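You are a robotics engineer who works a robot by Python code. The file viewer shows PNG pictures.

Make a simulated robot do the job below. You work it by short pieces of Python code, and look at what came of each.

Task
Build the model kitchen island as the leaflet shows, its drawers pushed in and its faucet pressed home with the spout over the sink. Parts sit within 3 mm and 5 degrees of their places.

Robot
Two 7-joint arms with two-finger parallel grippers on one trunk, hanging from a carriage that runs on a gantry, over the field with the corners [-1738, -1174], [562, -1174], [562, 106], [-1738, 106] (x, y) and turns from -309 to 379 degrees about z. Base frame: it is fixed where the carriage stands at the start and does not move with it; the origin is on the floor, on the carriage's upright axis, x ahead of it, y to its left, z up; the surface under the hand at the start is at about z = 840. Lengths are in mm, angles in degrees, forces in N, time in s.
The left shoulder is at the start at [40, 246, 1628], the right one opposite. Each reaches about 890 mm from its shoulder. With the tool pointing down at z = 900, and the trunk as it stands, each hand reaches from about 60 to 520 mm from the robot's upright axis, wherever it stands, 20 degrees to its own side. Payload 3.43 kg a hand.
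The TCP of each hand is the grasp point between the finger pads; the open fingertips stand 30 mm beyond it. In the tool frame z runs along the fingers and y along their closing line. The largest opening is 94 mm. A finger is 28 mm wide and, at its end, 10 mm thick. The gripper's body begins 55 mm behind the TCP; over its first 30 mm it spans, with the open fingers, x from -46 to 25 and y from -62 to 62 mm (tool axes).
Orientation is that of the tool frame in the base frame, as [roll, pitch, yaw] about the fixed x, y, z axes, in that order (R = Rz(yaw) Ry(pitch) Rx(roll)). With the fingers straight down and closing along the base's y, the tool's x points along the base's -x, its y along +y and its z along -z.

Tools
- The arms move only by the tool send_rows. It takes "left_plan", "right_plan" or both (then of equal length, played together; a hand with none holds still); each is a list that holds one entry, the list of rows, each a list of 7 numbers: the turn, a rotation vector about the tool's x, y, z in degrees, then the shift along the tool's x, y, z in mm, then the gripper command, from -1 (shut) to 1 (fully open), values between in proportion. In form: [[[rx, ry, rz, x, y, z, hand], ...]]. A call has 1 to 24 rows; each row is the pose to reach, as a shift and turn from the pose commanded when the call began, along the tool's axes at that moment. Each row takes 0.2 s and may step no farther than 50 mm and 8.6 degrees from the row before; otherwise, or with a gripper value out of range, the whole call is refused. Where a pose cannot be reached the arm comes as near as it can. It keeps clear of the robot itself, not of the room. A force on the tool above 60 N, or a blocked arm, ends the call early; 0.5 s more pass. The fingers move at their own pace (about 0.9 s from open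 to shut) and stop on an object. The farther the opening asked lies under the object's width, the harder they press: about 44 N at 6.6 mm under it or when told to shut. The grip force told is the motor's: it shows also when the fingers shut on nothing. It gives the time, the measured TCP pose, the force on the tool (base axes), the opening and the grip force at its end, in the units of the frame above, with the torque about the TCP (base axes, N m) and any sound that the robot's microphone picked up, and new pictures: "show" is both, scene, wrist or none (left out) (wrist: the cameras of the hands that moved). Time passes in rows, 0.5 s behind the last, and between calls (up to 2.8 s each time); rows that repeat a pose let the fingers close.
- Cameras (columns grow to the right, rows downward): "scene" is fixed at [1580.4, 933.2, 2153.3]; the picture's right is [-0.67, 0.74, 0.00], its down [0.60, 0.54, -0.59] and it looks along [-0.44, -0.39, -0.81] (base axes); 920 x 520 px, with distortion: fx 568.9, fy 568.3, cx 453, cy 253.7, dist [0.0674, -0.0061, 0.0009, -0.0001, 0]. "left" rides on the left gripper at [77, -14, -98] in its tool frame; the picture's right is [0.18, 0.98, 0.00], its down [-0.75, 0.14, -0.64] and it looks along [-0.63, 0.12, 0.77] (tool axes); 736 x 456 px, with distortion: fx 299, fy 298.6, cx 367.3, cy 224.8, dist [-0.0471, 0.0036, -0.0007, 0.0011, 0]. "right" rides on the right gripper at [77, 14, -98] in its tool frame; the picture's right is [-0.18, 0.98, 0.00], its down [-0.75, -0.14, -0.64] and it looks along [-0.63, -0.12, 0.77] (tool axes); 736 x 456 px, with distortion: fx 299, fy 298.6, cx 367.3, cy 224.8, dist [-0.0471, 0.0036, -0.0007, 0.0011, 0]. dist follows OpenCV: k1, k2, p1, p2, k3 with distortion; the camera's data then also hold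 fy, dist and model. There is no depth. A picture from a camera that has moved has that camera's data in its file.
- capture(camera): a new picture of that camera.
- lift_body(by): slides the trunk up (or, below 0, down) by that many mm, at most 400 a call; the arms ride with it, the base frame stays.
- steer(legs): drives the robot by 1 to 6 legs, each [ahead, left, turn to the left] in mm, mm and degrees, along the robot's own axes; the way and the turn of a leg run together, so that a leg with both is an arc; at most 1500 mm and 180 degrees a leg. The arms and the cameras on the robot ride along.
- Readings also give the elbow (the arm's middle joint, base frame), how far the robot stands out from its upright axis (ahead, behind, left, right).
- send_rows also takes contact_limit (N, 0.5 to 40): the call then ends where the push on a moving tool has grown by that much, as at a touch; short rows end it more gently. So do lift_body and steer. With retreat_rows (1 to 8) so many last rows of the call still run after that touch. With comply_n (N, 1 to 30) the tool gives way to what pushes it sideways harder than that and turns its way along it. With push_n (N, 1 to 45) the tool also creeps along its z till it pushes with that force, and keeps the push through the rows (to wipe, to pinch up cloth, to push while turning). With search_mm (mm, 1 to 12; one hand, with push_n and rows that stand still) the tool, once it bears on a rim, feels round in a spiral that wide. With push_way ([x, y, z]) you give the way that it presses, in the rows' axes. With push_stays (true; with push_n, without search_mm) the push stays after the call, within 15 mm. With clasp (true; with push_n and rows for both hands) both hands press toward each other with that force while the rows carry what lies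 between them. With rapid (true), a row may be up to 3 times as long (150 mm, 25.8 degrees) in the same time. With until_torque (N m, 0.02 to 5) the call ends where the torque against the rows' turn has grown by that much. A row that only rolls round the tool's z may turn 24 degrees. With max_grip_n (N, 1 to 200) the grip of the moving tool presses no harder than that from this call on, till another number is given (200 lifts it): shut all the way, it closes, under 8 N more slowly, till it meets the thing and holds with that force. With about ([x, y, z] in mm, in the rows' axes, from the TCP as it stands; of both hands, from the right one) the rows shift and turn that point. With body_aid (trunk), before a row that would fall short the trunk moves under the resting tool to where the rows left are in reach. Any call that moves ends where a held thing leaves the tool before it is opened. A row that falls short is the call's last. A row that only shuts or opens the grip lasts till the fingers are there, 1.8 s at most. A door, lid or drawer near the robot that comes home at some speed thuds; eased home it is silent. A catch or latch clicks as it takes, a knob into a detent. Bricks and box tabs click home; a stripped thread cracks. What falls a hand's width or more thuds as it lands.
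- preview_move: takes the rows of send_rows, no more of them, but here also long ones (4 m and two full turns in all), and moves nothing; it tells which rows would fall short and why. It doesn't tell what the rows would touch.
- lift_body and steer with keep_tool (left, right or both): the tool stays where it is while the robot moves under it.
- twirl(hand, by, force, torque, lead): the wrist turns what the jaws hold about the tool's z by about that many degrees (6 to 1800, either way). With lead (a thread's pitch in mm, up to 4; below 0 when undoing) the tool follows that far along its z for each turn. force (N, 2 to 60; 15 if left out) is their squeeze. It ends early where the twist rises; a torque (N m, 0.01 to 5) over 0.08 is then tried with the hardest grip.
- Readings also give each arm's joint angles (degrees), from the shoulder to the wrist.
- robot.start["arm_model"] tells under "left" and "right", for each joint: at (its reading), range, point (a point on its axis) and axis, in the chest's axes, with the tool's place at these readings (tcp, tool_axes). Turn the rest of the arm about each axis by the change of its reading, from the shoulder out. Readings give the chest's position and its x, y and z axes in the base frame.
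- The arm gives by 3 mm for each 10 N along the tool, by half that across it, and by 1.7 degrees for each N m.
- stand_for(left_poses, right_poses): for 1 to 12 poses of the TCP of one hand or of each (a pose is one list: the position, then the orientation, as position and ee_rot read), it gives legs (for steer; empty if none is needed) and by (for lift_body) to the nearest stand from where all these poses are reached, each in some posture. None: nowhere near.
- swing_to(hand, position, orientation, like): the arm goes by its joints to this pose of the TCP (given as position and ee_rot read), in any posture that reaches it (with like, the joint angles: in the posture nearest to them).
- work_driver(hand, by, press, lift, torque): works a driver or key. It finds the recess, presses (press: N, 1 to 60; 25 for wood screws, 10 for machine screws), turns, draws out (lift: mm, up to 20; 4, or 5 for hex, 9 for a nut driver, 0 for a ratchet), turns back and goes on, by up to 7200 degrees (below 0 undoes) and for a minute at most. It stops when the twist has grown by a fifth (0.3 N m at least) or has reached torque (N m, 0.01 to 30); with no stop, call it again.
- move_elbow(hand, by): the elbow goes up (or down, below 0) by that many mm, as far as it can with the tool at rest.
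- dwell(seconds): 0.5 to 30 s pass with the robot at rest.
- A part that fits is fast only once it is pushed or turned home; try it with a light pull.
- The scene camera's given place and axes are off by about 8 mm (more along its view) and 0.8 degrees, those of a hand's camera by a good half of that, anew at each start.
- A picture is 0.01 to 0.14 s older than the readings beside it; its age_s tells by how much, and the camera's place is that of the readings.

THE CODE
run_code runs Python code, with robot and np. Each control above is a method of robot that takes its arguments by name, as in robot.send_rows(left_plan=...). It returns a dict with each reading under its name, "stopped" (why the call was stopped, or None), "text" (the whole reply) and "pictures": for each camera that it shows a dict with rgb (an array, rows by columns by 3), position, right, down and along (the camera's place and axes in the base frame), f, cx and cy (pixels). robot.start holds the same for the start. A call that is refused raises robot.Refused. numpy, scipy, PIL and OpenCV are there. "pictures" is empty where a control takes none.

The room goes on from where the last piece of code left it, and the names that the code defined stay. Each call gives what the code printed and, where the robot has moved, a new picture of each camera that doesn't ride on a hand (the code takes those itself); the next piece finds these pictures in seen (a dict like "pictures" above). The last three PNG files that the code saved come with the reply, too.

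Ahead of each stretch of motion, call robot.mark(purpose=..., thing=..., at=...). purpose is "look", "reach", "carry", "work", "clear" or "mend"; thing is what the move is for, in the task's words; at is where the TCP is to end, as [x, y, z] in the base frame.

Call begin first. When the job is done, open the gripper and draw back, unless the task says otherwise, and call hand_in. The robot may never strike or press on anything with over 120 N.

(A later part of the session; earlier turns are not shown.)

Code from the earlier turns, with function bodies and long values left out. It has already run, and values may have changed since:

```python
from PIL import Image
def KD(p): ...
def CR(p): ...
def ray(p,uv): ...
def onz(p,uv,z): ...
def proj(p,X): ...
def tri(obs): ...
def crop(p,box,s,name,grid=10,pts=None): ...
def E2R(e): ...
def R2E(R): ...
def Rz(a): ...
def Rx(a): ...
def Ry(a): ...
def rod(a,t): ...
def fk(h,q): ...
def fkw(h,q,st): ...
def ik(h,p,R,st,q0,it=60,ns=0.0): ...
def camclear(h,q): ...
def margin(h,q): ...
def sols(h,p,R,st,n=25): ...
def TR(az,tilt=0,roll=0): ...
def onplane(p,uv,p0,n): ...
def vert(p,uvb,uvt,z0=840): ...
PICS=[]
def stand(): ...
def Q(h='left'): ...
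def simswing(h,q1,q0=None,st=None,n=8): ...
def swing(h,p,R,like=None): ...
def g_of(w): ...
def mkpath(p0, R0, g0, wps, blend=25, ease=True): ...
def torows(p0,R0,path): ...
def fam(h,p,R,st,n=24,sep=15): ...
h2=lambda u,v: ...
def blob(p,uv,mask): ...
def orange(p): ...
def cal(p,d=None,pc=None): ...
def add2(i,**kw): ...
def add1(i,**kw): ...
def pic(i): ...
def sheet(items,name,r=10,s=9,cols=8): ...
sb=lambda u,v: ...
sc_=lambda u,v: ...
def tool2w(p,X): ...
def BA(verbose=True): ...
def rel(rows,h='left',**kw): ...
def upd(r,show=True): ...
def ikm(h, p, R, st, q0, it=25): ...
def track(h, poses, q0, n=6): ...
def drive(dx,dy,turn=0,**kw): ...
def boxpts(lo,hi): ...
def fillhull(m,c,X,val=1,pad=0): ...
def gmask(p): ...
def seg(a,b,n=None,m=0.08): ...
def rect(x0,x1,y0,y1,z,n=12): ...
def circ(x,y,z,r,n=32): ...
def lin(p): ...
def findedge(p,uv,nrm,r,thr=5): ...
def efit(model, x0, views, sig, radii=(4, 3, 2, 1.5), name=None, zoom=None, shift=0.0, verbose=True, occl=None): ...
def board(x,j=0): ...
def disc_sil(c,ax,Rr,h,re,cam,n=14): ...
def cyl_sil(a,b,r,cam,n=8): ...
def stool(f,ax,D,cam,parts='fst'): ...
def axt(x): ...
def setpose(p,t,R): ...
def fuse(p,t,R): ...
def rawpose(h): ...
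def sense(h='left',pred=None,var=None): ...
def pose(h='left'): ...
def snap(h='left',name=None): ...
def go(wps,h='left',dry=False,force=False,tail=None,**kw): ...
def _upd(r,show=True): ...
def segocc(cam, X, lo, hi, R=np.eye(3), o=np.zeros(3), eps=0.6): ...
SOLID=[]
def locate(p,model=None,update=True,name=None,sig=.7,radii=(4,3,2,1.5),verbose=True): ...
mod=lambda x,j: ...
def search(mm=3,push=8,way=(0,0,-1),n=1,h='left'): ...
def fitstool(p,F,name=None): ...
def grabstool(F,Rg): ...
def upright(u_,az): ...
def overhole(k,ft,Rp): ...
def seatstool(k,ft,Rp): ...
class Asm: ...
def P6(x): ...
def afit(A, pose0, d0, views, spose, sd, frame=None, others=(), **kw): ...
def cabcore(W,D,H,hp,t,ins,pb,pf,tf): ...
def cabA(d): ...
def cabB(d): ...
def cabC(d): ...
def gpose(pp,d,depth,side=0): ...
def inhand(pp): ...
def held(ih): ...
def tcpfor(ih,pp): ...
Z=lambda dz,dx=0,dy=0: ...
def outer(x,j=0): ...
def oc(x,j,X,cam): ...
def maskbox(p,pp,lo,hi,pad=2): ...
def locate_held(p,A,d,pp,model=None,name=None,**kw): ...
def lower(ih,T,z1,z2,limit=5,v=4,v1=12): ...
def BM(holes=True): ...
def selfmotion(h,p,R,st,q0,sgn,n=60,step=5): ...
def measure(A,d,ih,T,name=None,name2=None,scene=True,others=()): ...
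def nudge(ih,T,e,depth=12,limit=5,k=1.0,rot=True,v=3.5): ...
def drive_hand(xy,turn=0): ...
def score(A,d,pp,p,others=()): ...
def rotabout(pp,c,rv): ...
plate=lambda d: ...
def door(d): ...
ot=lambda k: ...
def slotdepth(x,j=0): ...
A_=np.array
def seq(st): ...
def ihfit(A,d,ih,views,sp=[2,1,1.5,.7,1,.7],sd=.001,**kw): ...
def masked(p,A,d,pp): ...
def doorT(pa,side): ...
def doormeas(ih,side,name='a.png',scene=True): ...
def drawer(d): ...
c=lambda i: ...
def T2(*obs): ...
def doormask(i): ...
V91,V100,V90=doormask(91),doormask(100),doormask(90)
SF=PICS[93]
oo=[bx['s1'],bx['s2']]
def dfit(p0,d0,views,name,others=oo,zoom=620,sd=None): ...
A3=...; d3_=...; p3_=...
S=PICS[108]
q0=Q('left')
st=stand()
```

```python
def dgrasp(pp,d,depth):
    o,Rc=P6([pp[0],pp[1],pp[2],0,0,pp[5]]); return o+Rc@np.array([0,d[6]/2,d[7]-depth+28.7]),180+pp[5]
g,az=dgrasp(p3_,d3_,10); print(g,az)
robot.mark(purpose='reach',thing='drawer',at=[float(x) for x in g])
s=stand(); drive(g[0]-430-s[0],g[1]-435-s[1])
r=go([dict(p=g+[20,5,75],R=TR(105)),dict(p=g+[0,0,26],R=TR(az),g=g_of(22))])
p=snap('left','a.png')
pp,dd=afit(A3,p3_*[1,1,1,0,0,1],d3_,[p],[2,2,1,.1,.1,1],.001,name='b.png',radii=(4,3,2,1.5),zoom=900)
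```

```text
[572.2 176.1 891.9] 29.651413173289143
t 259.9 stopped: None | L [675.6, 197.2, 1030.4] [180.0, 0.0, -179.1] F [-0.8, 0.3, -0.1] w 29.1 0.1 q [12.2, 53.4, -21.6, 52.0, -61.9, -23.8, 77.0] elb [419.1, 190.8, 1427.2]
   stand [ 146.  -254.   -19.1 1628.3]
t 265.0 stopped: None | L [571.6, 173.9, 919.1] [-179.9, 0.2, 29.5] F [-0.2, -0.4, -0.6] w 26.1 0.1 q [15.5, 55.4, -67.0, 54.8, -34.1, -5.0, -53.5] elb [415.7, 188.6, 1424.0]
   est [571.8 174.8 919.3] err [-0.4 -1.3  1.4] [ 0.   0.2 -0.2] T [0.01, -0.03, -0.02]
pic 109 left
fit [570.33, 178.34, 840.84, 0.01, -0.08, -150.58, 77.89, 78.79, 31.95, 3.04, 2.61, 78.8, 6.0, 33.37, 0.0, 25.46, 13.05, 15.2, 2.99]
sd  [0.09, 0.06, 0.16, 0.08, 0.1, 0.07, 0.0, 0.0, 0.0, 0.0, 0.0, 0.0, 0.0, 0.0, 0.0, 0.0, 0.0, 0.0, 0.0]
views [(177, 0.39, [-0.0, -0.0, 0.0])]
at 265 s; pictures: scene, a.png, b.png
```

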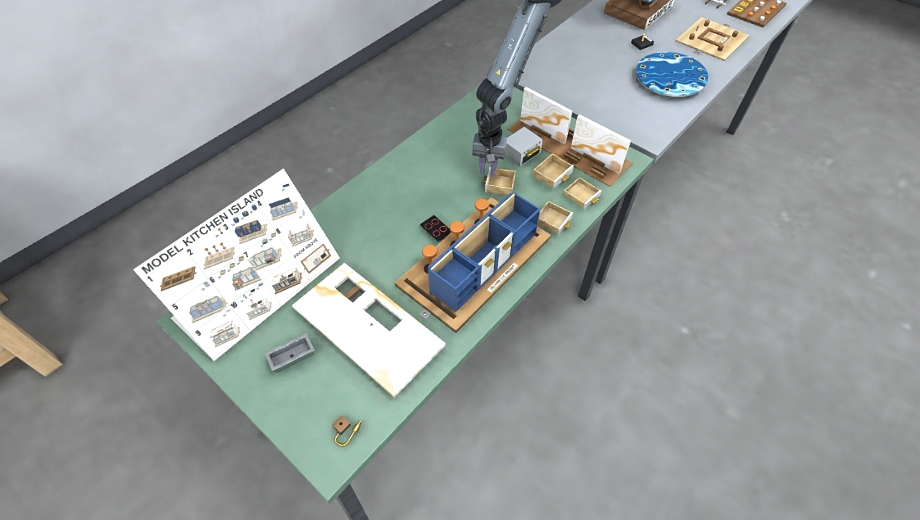

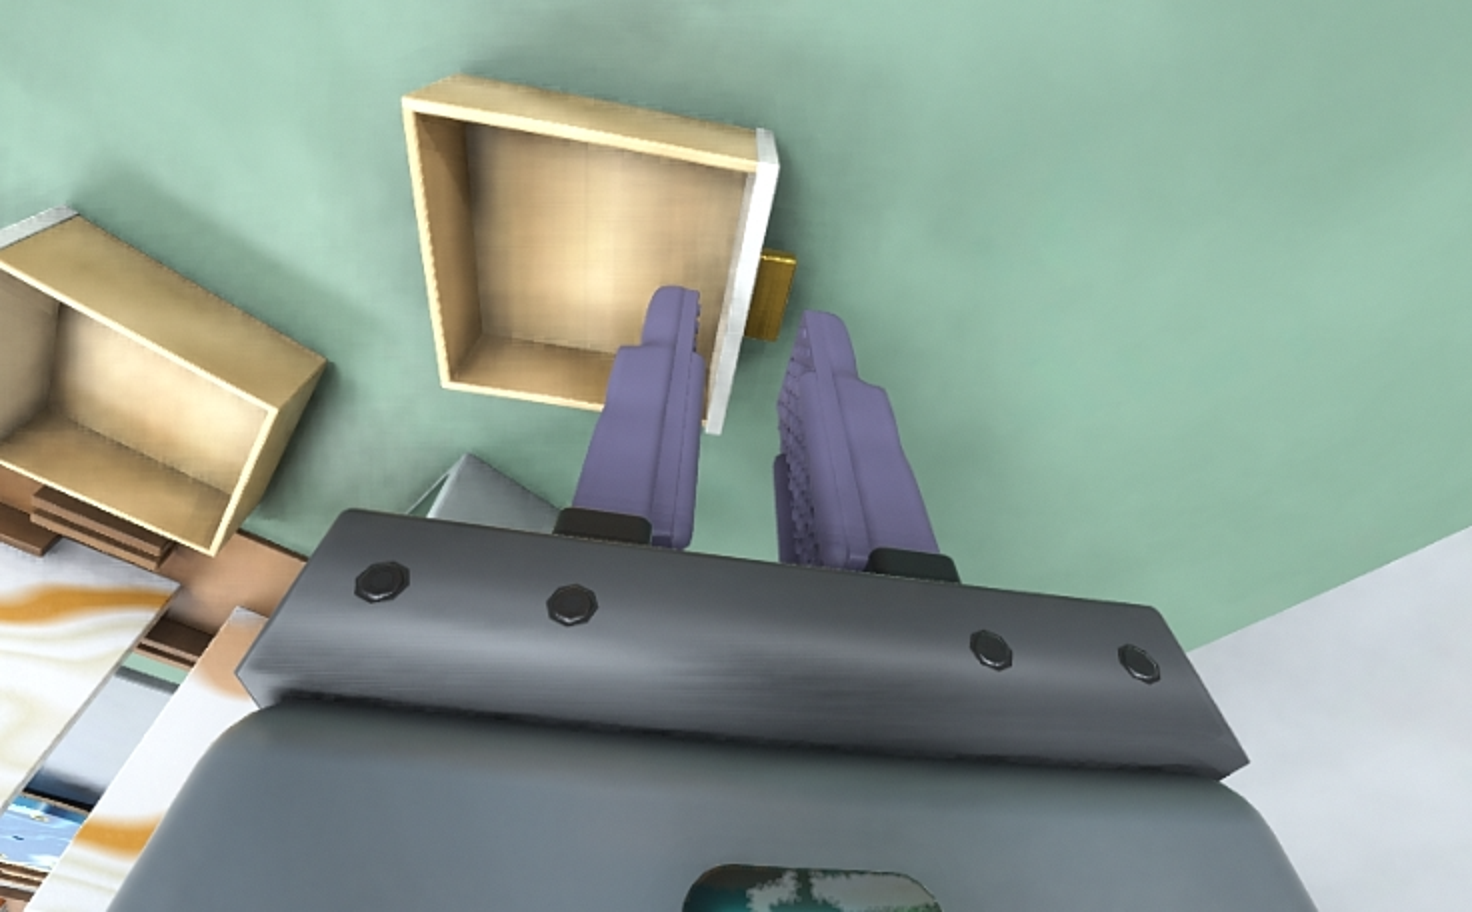

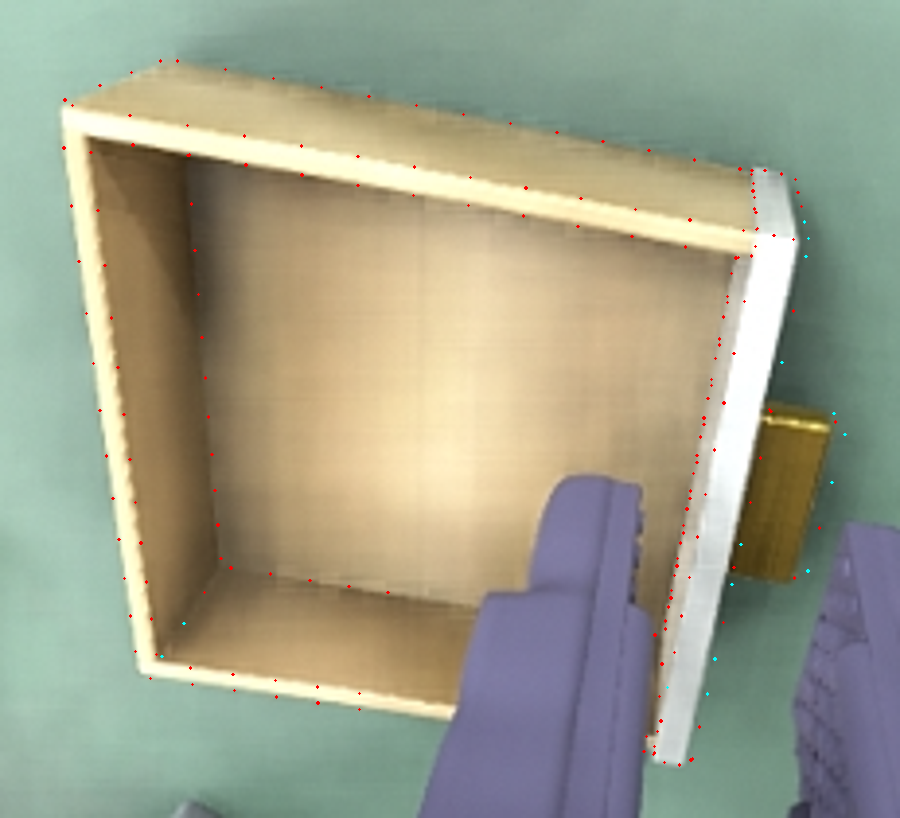

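```python
d0=np.array([77.4,78.8,31.5,2.5,2.5,78.8,4.9,33.5,0,25,11.7,17,3.]); A3=Asm(drawer,d0,step=5)
pq,d3_=afit(A3,p3_*[1,1,1,0,0,1],d0,[PICS[109],PICS[89],V90,V100,V91],[1,1,.4,.05,.05,1],[1,1,1,.3,.3,1,.5,1,.01,1,1,2,.05],radii=(2,1.5,1.2),shift=.6)
pp,dd=afit(A3,pq,d3_,[PICS[109]],[2,2,1,.1,.1,1],.001,name='b.png',radii=(3,2,1.5),zoom=900)
g,az=dgrasp(pp,d3_,10); print(g,az)
r=go([dict(p=g,R=TR(az),v=9)],contact_limit=6)
if not r['stopped']: rel([[0,0,0,0,0,0,-1]])
p=snap('left')
pp,dd=afit(A3,pp,d3_,[p],[2,2,1,.5,.5,1],.001,name='a.png',radii=(4,3,2,1.5),zoom=900); ih=inhand(pp); print(ih)
```

```text
fit [570.38, 178.47, 840.12, 0.22, -0.05, -150.38, 77.56, 79.05, 31.9, 2.71, 2.72, 78.78, 4.91, 33.74, 0.0, 25.75, 11.74, 17.98, 3.0]
sd  [0.17, 0.2, 0.23, 0.07, 0.05, 0.04, 0.09, 0.11, 0.13, 0.05, 0.16, 0.17, 0.08, 0.17, 0.01, 0.36, 0.17, 0.38, 0.05]
views [(226, 0.21, [-0.0, -0.2, 0.2]), (204, 0.21, [0.1, 0.2, -0.0]), (172, 0.19, [-1.0, -0.4, 0.2]), (200, 0.24, [2.1, 0.3, -0.2]), (198, 0.28, [-0.0, -0.0, -0.1])]
fit [570.29, 178.22, 840.27, 0.2, -0.14, -150.46, 77.56, 79.05, 31.9, 2.71, 2.72, 78.78, 4.91, 33.74, 0.0, 25.75, 11.74, 17.98, 3.0]
sd  [0.07, 0.04, 0.12, 0.07, 0.08, 0.05, 0.0, 0.0, 0.0, 0.0, 0.0, 0.0, 0.0, 0.0, 0.0, 0.0, 0.0, 0.0, 0.0]
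views [(226, 0.2, [-0.0, -0.0, 0.0])]
[571.5 176.1 892.7] 29.544792141452945
t 267.2 stopped: None | L [570.8, 176.6, 891.5] [-179.9, -0.3, 29.9] F [-0.1, 0.1, 0.4] w 22.1 0.0 q [16.6, 49.5, -68.3, 44.6, -32.2, -2.0, -56.4] elb [415.0, 165.6, 1400.2]
   est [571.1 176.6 892.1] err [-0.4  0.5 -0.6] [ 0.2 -0.2  0.4] T [-0.01, 0.04, -0.02]
t 268.0 stopped: None | L [570.8, 176.6, 891.4] [-179.9, -0.3, 29.9] F [0.0, 1.2, 0.5] w 3.4 44.0 q [16.6, 49.5, -68.3, 44.6, -32.2, -2.0, -56.5] elb [415.0, 165.6, 1400.2]
    left_mean force : [-0.12, 0.05, -0.17]
   T [-0.03, 0.03, 0.03]
pic 110 left
fit [569.54, 179.17, 839.6, 0.05, -0.17, -150.01, 77.56, 79.05, 31.9, 2.71, 2.72, 78.78, 4.91, 33.74, 0.0, 25.75, 11.74, 17.98, 3.0]
sd  [0.08, 0.04, 0.16, 0.13, 0.08, 0.06, 0.0, 0.0, 0.0, 0.0, 0.0, 0.0, 0.0, 0.0, 0.0, 0.0, 0.0, 0.0, 0.0]
views [(158, 0.19, [-0.0, 0.0, -0.0])]
(array([-0.4, -2.4, 51.9]), array([[-1.,  0.,  0.],
       [ 0.,  1., -0.],
       [-0., -0., -1.]]))
at 268 s; pictures: scene, b.png, a.png
```

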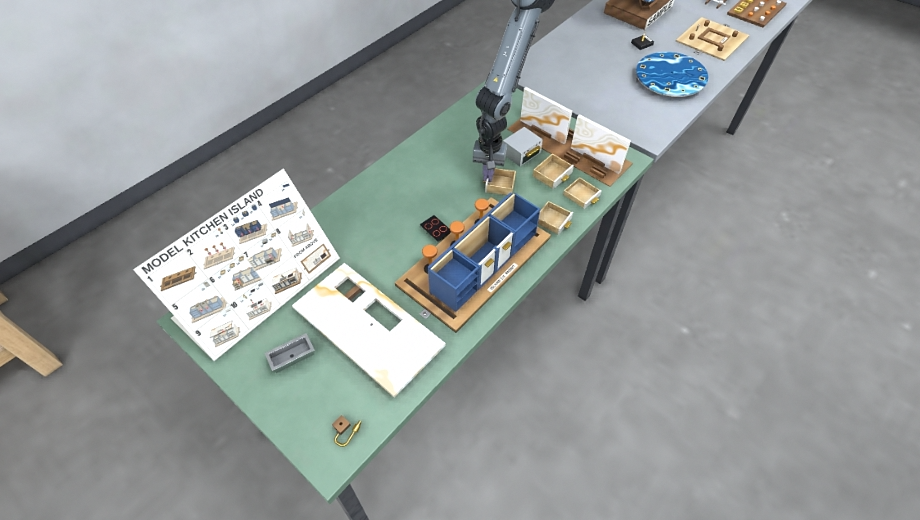

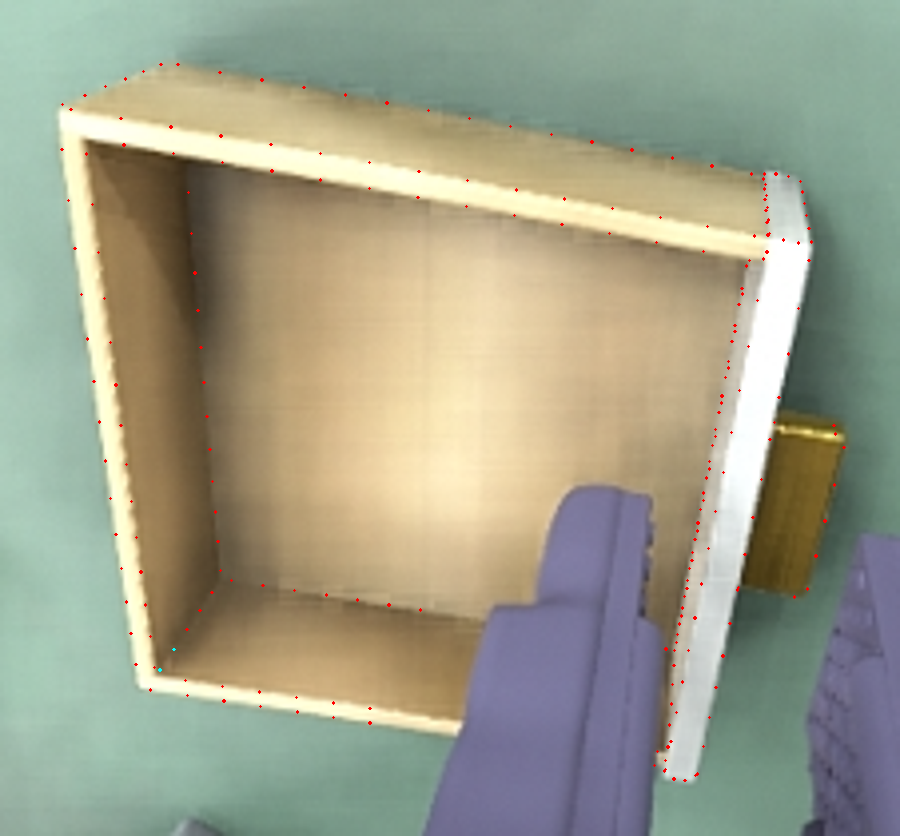

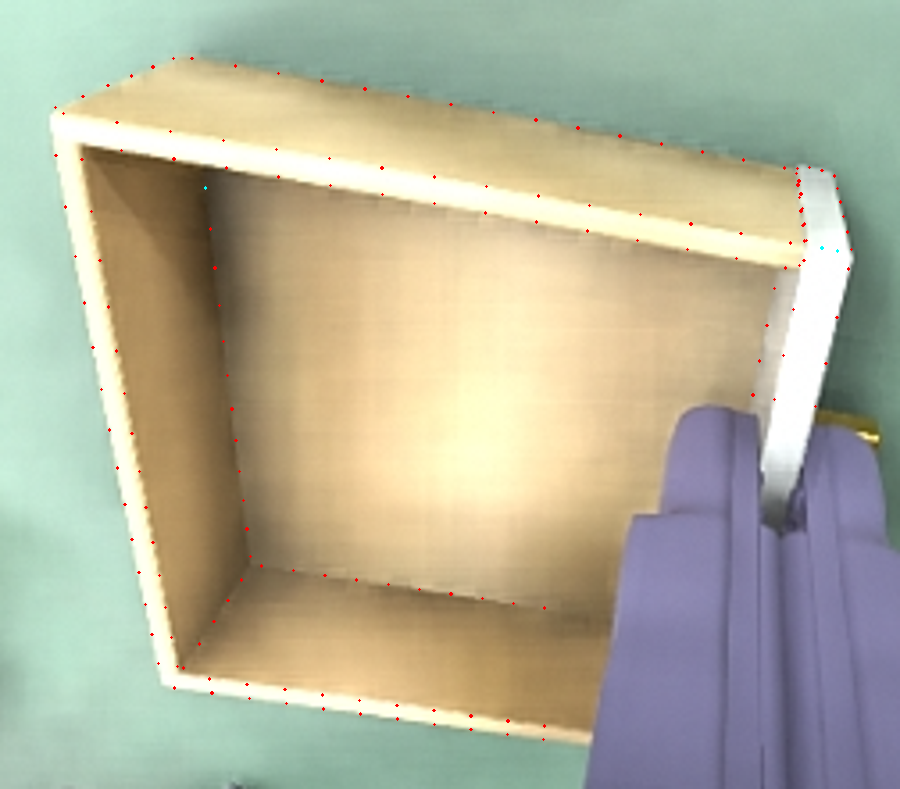

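```python
robot.mark(purpose='carry',thing='drawer',at=[963.5,457,926])
t,R=pose()
r=go([dict(p=t+[0,0,25],v=18),dict(p=t+[0,5,100],R=TR(105)),dict(p=t+[0,10,154],R=TR(180))])
assert not r['stopped']
drive_hand((963.5,527))
p=snap('left','a.png')
r=go([dict(p=[963.5,524,1030],R=TR(180)),dict(p=[963.5,522,960])])
p=snap('left','b.png')
```

```text
t 273.2 stopped: None | L [570.8, 187.6, 1046.1] [-179.7, 0.1, 179.9] F [-0.3, -0.2, -0.3] w 3.4 43.9 q [-14.5, 68.9, -22.4, 83.3, -50.2, -16.0, 98.0] elb [360.6, 259.8, 1490.4]
   est [ 570.6  187.8 1045.6] err [-0.3  0.8  0.1] [-0.2 -0.1 -0.1] T [0.03, 0.01, 0.0]
   new stand [537.1  84.9]
t 276.2 stopped: None | L [948.4, 516.0, 1046.6] [-179.7, 0.1, 179.8] F [-0.2, 0.2, -0.9] w 3.4 43.3 q [-14.5, 68.9, -22.4, 83.3, -50.2, -16.1, 97.9] elb [738.7, 592.0, 1494.1]
   stand [ 522.    72.6  -19.  1628.7]
pic 111 left
t 277.9 stopped: None | L [963.0, 522.1, 959.0] [-179.7, 0.1, 179.8] F [-0.7, 0.1, -0.1] w 3.4 43.8 q [-0.6, 54.4, -29.9, 59.1, -46.7, -16.4, 81.0] elb [749.6, 538.4, 1418.6]
   est [963.4 521.5 959.7] err [-0.1 -0.5 -0.3] [-0.2 -0.1 -0.1] T [-0.01, 0.0, 0.03]
pic 112 left
at 278 s; pictures: scene, a.png, b.png
```

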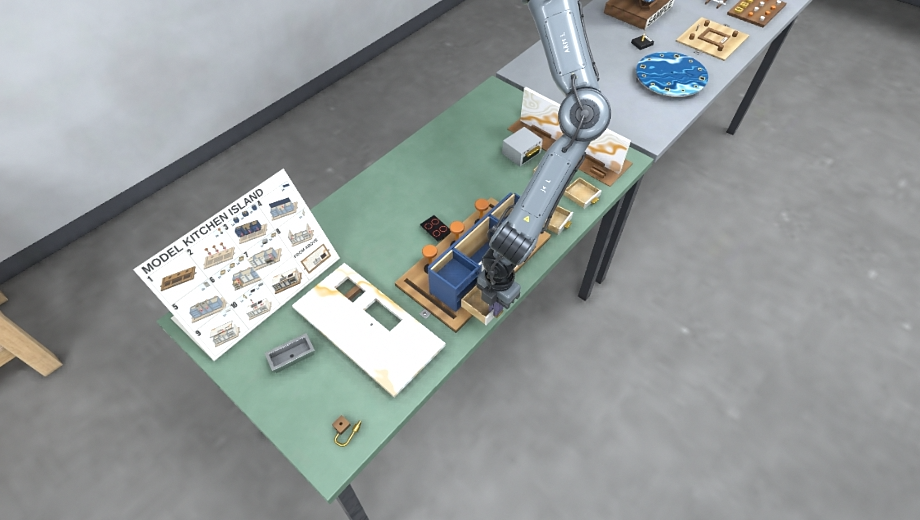

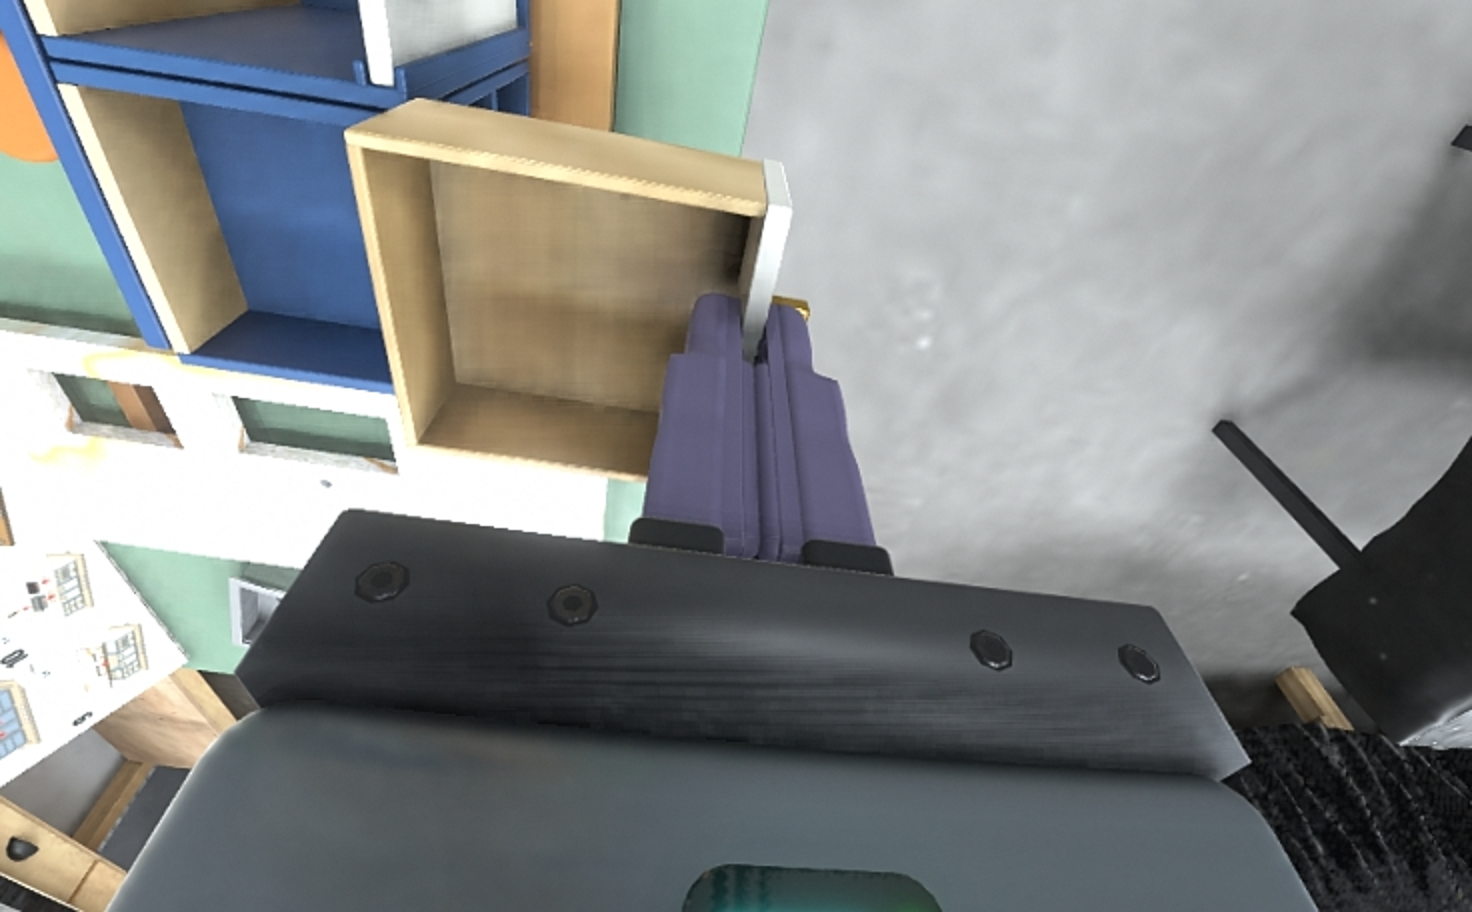

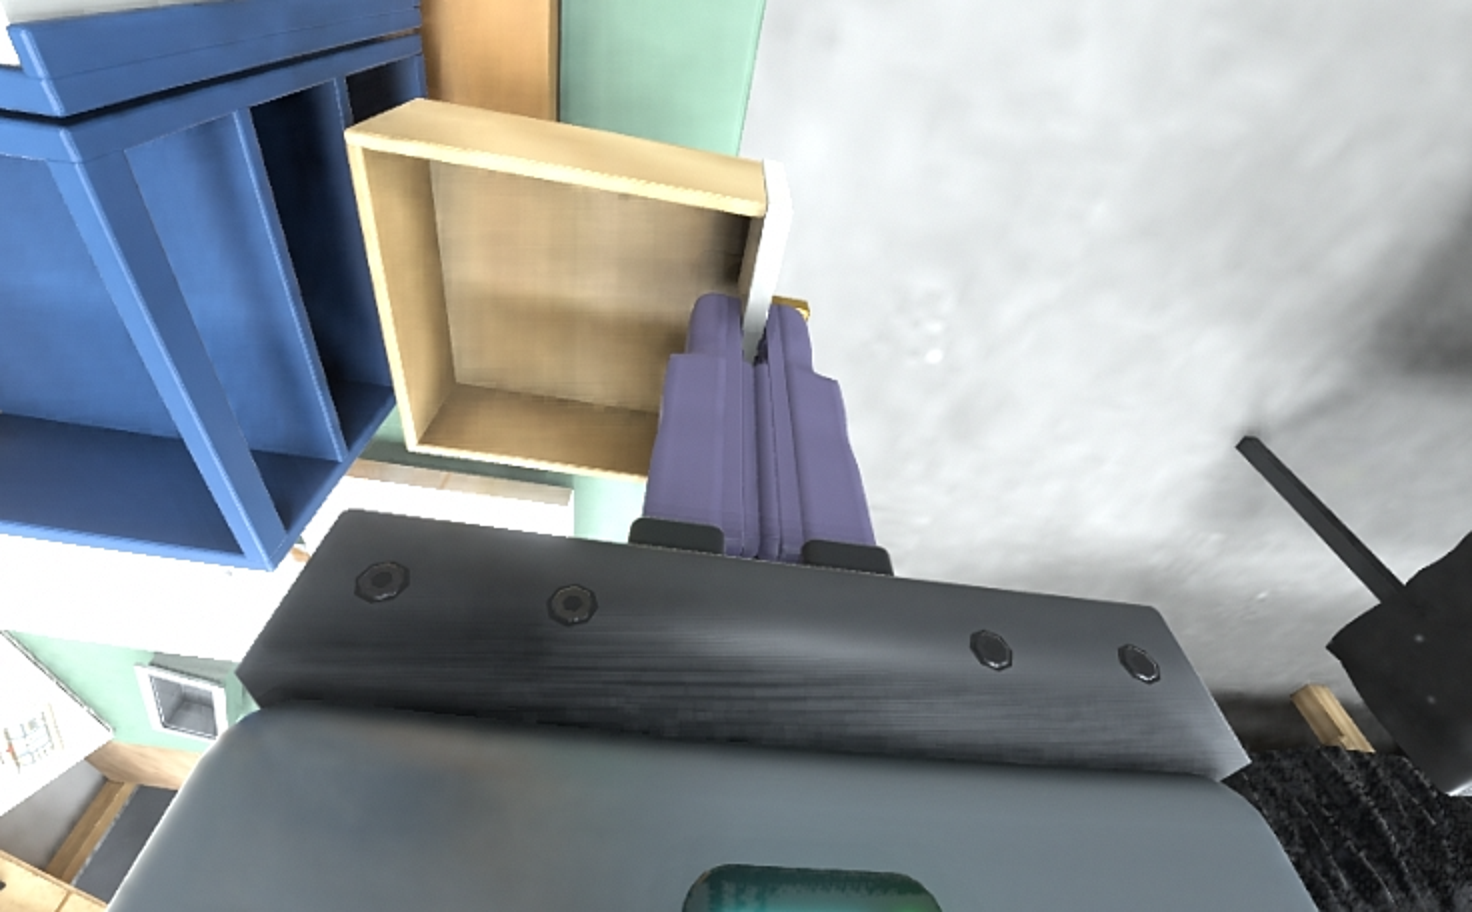

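```python
p=PICS[112]; cp=cal(p)
def ony(cp,uv,y):
    d=ray(cp,uv)[0]; o=cp['position']; return o+d*(y-o[1])/d[1]
for uv in [(80,162),(124,152),(234,113),(248,109),(334,80),(345,78),(414,56),(275,566),(338,460),(349,458),(286,533)]:
    print(uv,(ony(cp,h2(*uv),425.4)-[0,0,845.7]).round(1))
ih,_=ihfit(A3,d3_,ih,[p],sp=[1,1,1,1,.5,.5],radii=(3,2,1.5)); print(ih[0],held(ih))
crop(p,(0,0,260,300),5,'a.png')
```

```text
(80, 162) [922.4 425.4 132.3]
(124, 152) [923.  425.4 125.1]
(234, 113) [922.9 425.4 100.9]
(248, 109) [923.  425.4  97.1]
(334, 80) [922.8 425.4  68.1]
(345, 78) [923.1 425.4  63.6]
(414, 56) [923.1 425.4  27.9]
(275, 566) [1007.1  425.4  131.6]
(338, 460) [1002.4  425.4  101.4]
(349, 458) [1005.5  425.4   97.2]
(286, 533) [1003.3  425.4  125.2]
fit [964.03, 518.82, 907.54, -0.44, -0.52, -0.19, 77.56, 79.05, 31.9, 2.71, 2.72, 78.78, 4.91, 33.74, 0.0, 25.75, 11.74, 17.98, 3.0]
sd  [0.08, 0.06, 0.17, 0.14, 0.08, 0.06, 0.0, 0.0, 0.0, 0.0, 0.0, 0.0, 0.0, 0.0, 0.0, 0.0, 0.0, 0.0, 0.0]
views [(153, 0.22, [0.0, 0.0, -0.0])]
[-0.5 -2.4 52.1] [964.  518.8 907.5  -0.4  -0.5  -0.2]
at 278 s; pictures: a.png
```

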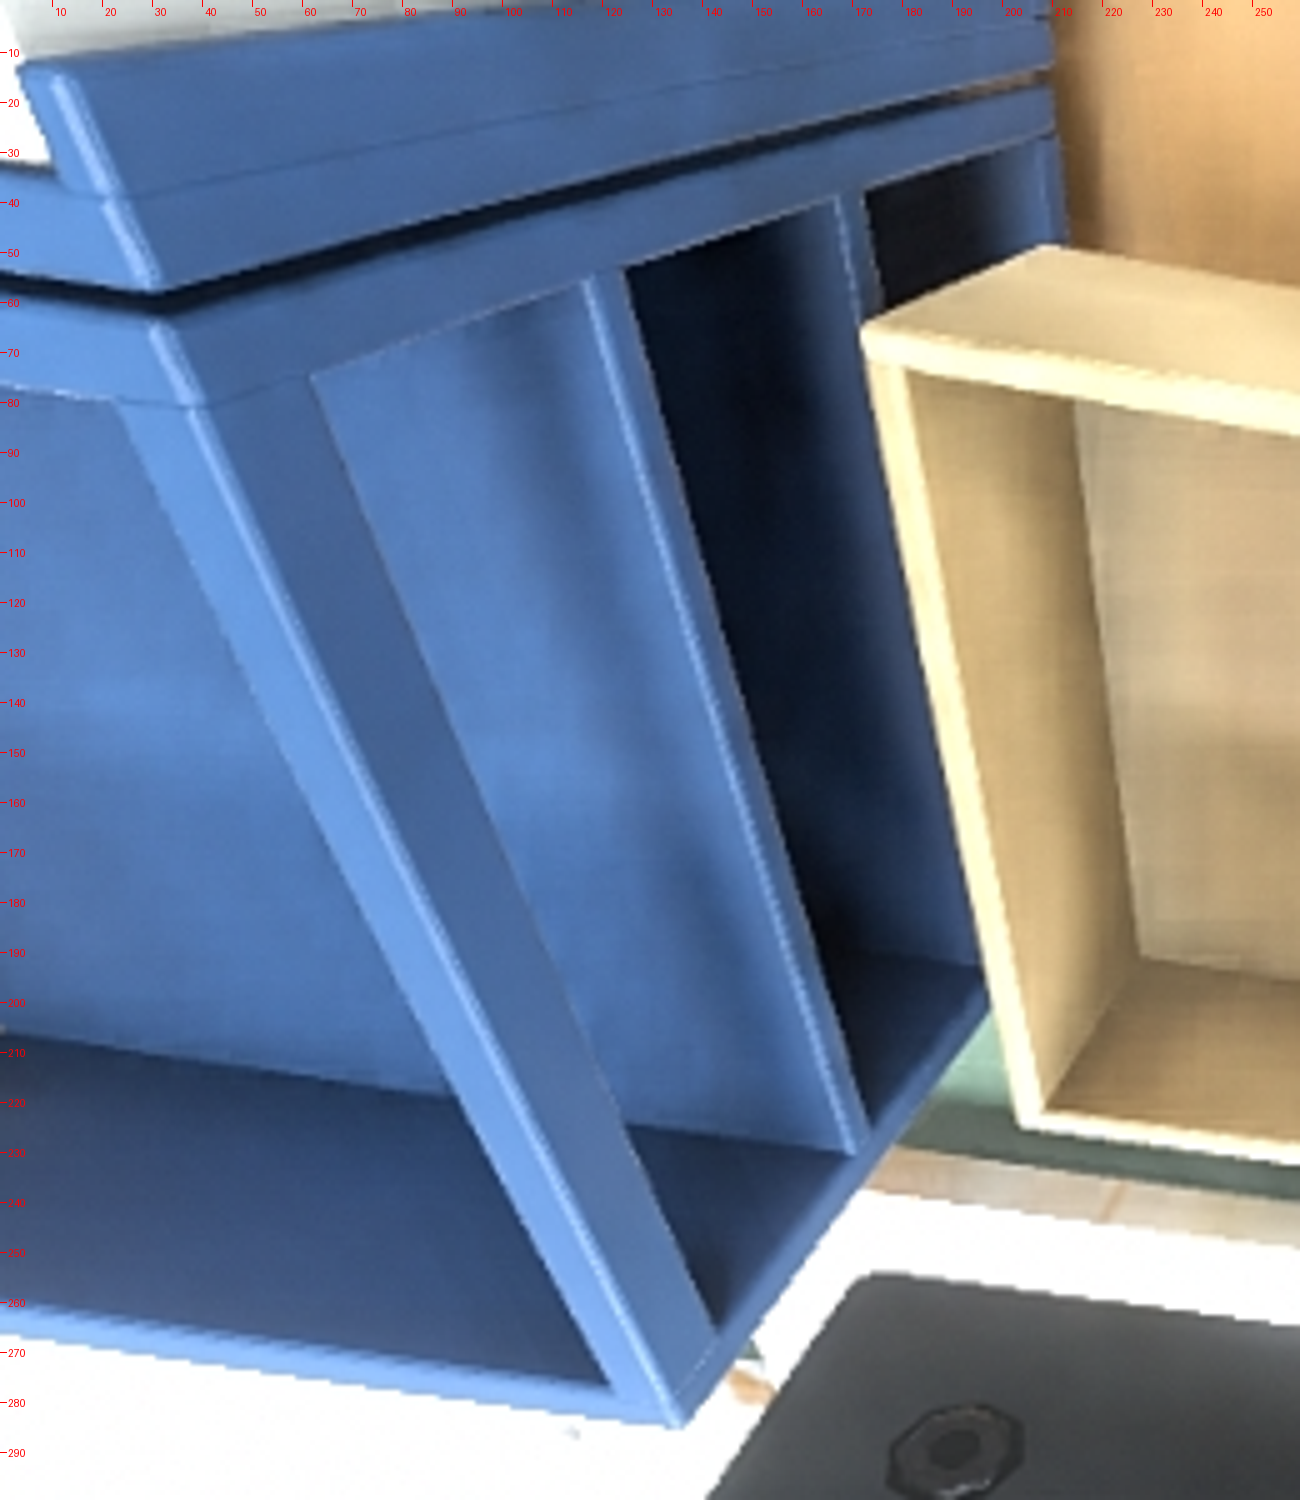

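```python
dC=np.array([89.3,89.5,132.3,23,4.7,7.9,7.8,11.9,4.3,4.7,7.1,67.7,4.1,101.0]); AC4=Asm(cabC,dC,step=4)
oC=[((767.5,336,850),(917.2,425.6,978)),SOLID[9]]
mv=[masked(PICS[112],A3,d3_,held(ih))]
t0,R0=PICS[111]['tcp']; mv.append(masked(PICS[111],A3,d3_,np.r_[t0+R0@ih[0],held(ih)[3:]]))
pC,dC=afit(AC4,[962.9,380.7,845.7,0,0,0],dC,mv,[1,1,.5,.1,.1,.5],[.3,.3,.01,.3,.2,.01,.01,.01,.3,.2,.3,.5,.3,.5],others=oC,name='a.png',radii=(3,2,1.5),shift=.7)
def bayT(pc,d,floor,dd,lift=1.2):
    # drawer pose with its back just at the cabinet's face
    o,Rc=P6([pc[0],pc[1],pc[2],0,0,pc[5]]); o2,Rf=P6(pc)
    return np.r_[o2+Rf@np.array([0,d[1]/2+dd[1],floor+lift]),0,0,pc[5]]
def dmeas(A,dd,ih,AX,pX,dX,floor,oth,name=None,lift=1.2,radii=(3,2,1.5)):
    p=snap('left'); ih,_=ihfit(A,dd,ih,[p],sp=[.5,.5,.5,.5,.5,.5],radii=(3,2,1.5),verbose=False,others=[((640,330,850),(1010,426,979))])
    pc,_=afit(AX,pX,dX,[masked(p,A,dd,held(ih))],[1.5,1.5,1.5,.08,.08,.3],.001,others=oth,radii=radii,verbose=False,name=name,zoom=1000)
    T=bayT(pc,dX,floor,dd,lift); h=held(ih); e=h-T; o,Rh=P6(h); b=o+Rh@np.array([0,-dd[1],0]); o,Rt=P6(T); eb=b-(o+Rt@np.array([0,-dd[1],0]))
    print('cab',pc.round(2).tolist(),'front',e.round(2).tolist(),'back',eb.round(2).tolist()); return ih,T,e,eb
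ih,T,e,eb=dmeas(A3,d3_,ih,AC4,pC,dC,dC[3]+dC[8],oC,lift=1.8)
p1,R1=tcpfor(ih,T+Z(2,0,9)); p2,R2=tcpfor(ih,T+Z(0,0,3))
r=go([dict(p=p1,R=R1,v=16),dict(p=p2,v=5)],contact_limit=4)
ih,T,e,eb=dmeas(A3,d3_,ih,AC4,pC,dC,dC[3]+dC[8],oC,lift=1.8,name='b.png'); crop(PICS[-1],(0,0,440,300),3,'c.png')
```

```text
fit [963.0, 380.88, 846.45, -0.1, -0.1, 0.02, 89.26, 89.62, 132.3, 22.81, 4.58, 7.9, 7.8, 11.9, 4.23, 4.94, 7.1, 67.44, 3.44, 100.47]
sd  [0.32, 0.36, 0.33, 0.06, 0.05, 0.06, 0.21, 0.22, 0.01, 0.31, 0.05, 0.01, 0.01, 0.01, 0.27, 0.07, 0.07, 0.23, 0.11, 0.1]
views [(176, 0.16, [-0.2, 0.1, -0.1]), (150, 0.19, [0.2, -1.2, 0.4])]
pic 113 left
cab [962.81, 380.95, 846.38, -0.13, -0.12, 0.0] front [1.29, 13.93, 32.56, -0.45, -0.51, -0.19] back [1.03, 13.93, 33.18]
t 280.0 stopped: None | L [962.5, 508.8, 927.4] [179.6, -0.4, -179.8] F [-0.4, -0.1, -0.2] w 3.4 44.2 q [4.0, 48.8, -32.7, 50.1, -44.6, -16.9, 76.5] elb [760.5, 509.9, 1395.1]
   est [962.7 509.8 927.3] err [ 0.2 -0.3  0.1] [0.2 0.1 0.2] T [-0.01, 0.02, 0.0]
pic 114 left
cab [962.77, 380.71, 846.79, -0.11, -0.08, 0.01] front [0.07, 3.22, -0.39, 0.08, 0.17, 0.18] back [0.32, 3.22, -0.49]
at 280 s; pictures: scene, a.png, b.png, c.png
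```

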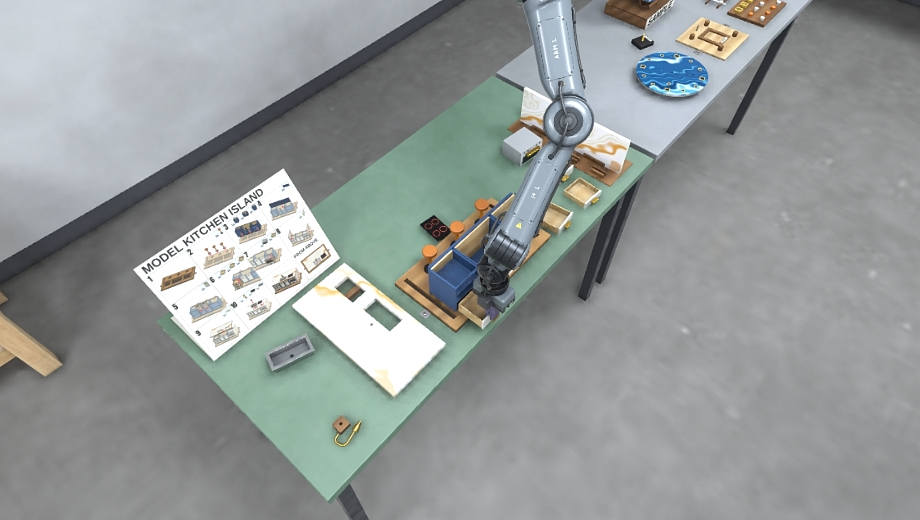

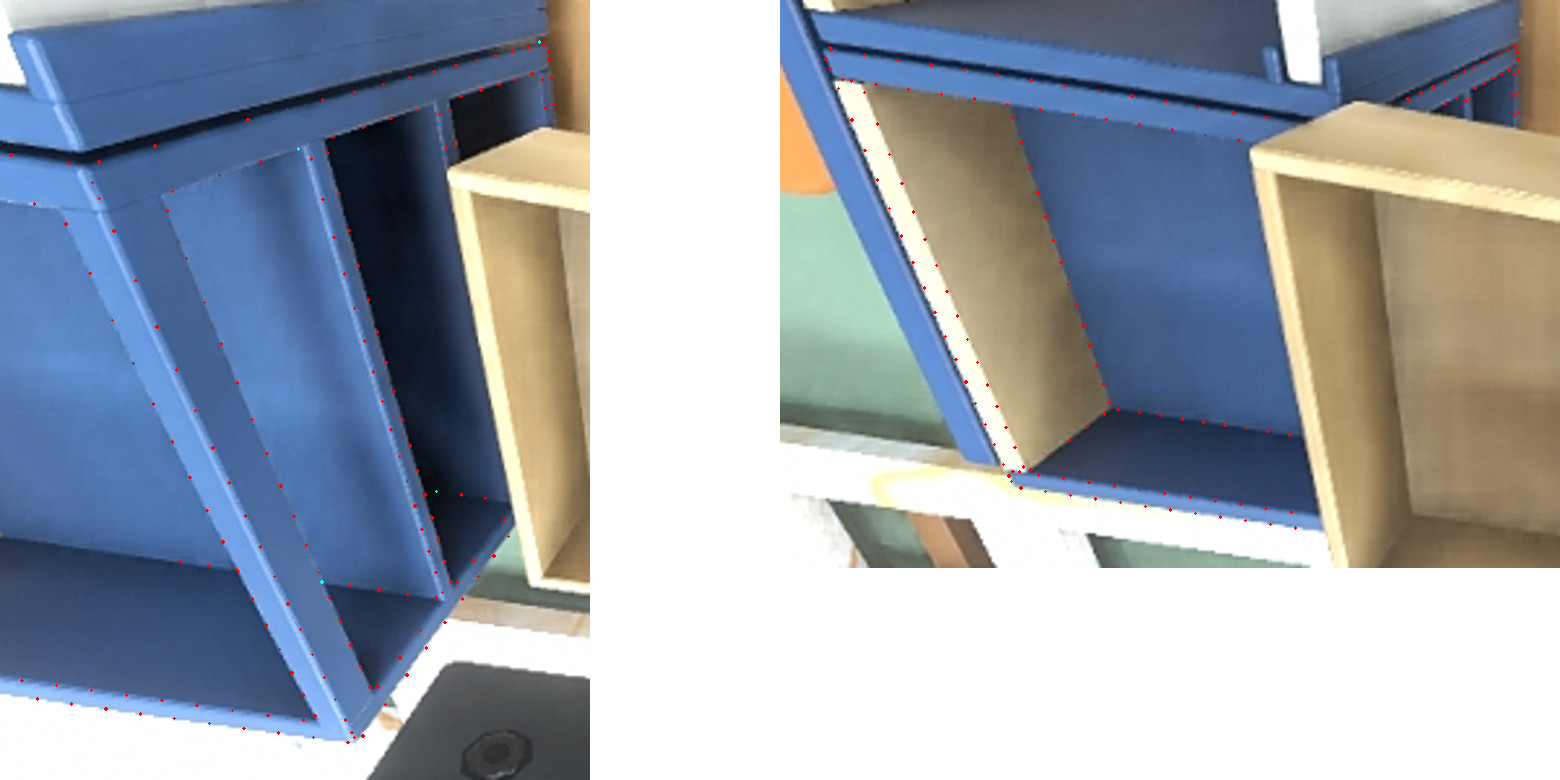

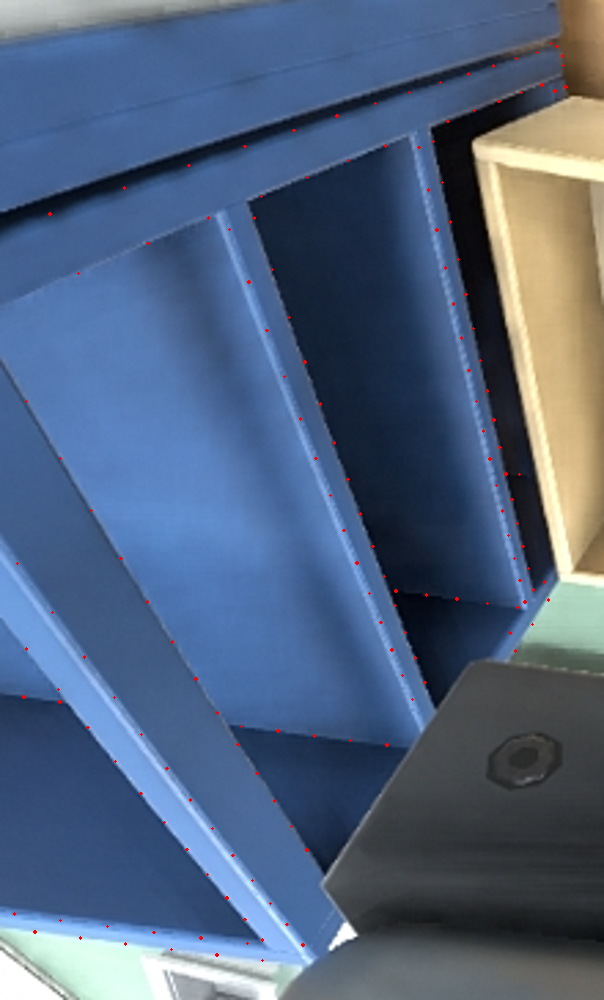

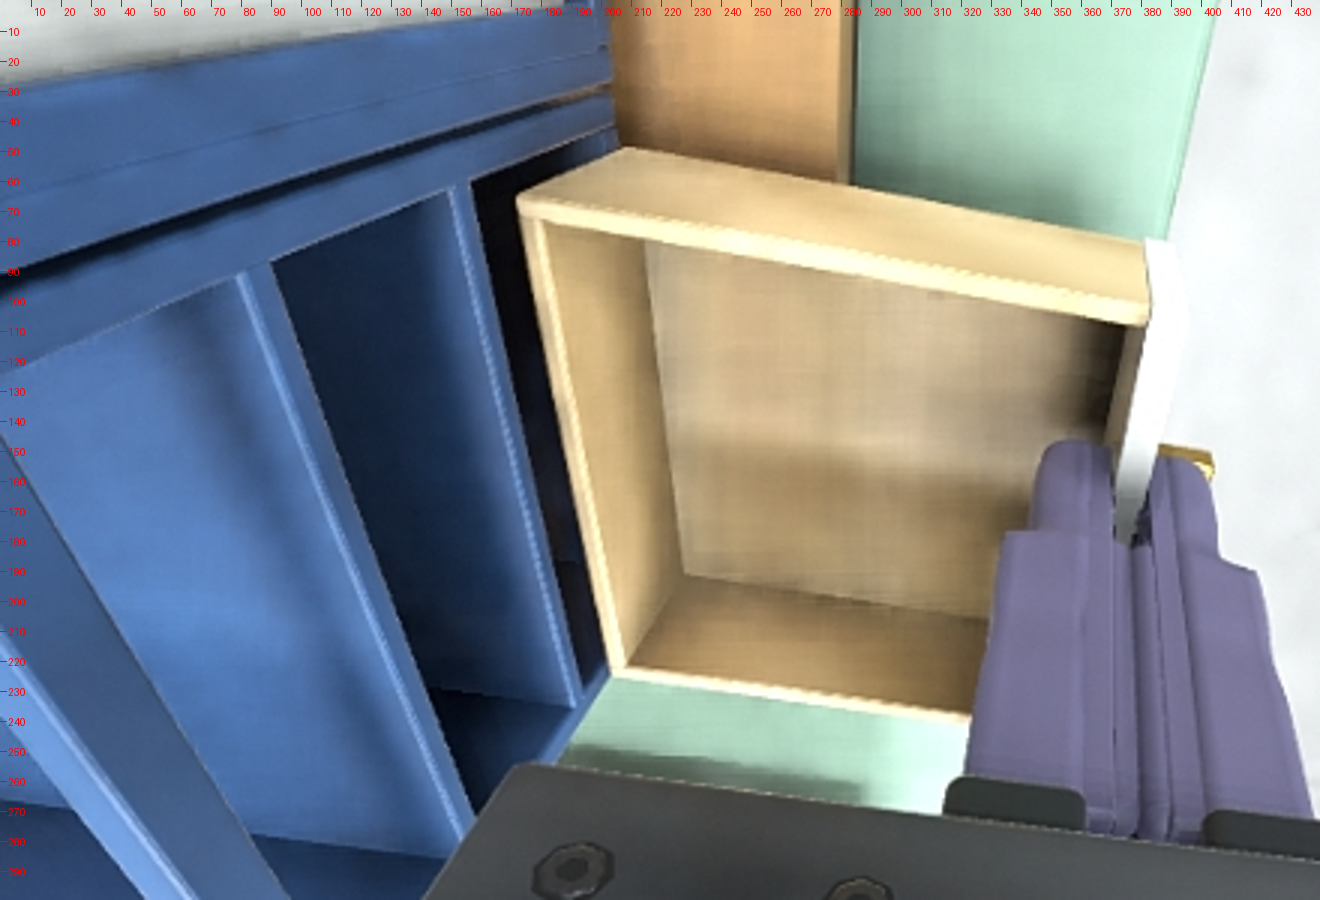

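```python
p1,R1=tcpfor(ih,T+Z(0,0,-6)); p2,R2=tcpfor(ih,T+Z(-.3,0,-50))
r=go([dict(p=p1,R=R1,v=3),dict(p=p2,v=5)],contact_limit=4)
ih,T2_,e,eb=dmeas(A3,d3_,ih,AC4,pC,dC,dC[3]+dC[8],oC,lift=1.8); Image.fromarray(PICS[-1]['rgb']).resize((1472,912),Image.BICUBIC).save('a.png')
```

```text
t 283.0 stopped: None | L [963.2, 456.8, 927.5] [179.6, -0.4, -179.8] F [-0.3, 0.7, 0.1] w 3.4 43.4 q [3.3, 46.9, -32.4, 57.2, -44.9, -23.3, 81.3] elb [758.8, 501.3, 1385.8]
   est [962.7 456.8 927.5] err [0.2 0.1 0.2] [0.1 0.2 0.2] T [-0.01, 0.03, 0.05]
pic 115 left
cab [962.39, 379.93, 847.22, -0.13, -0.11, -0.01] front [0.34, -49.3, -0.17, 0.03, 0.07, 0.23] back [0.66, -49.3, -0.21]
at 283 s; pictures: scene, a.png
```

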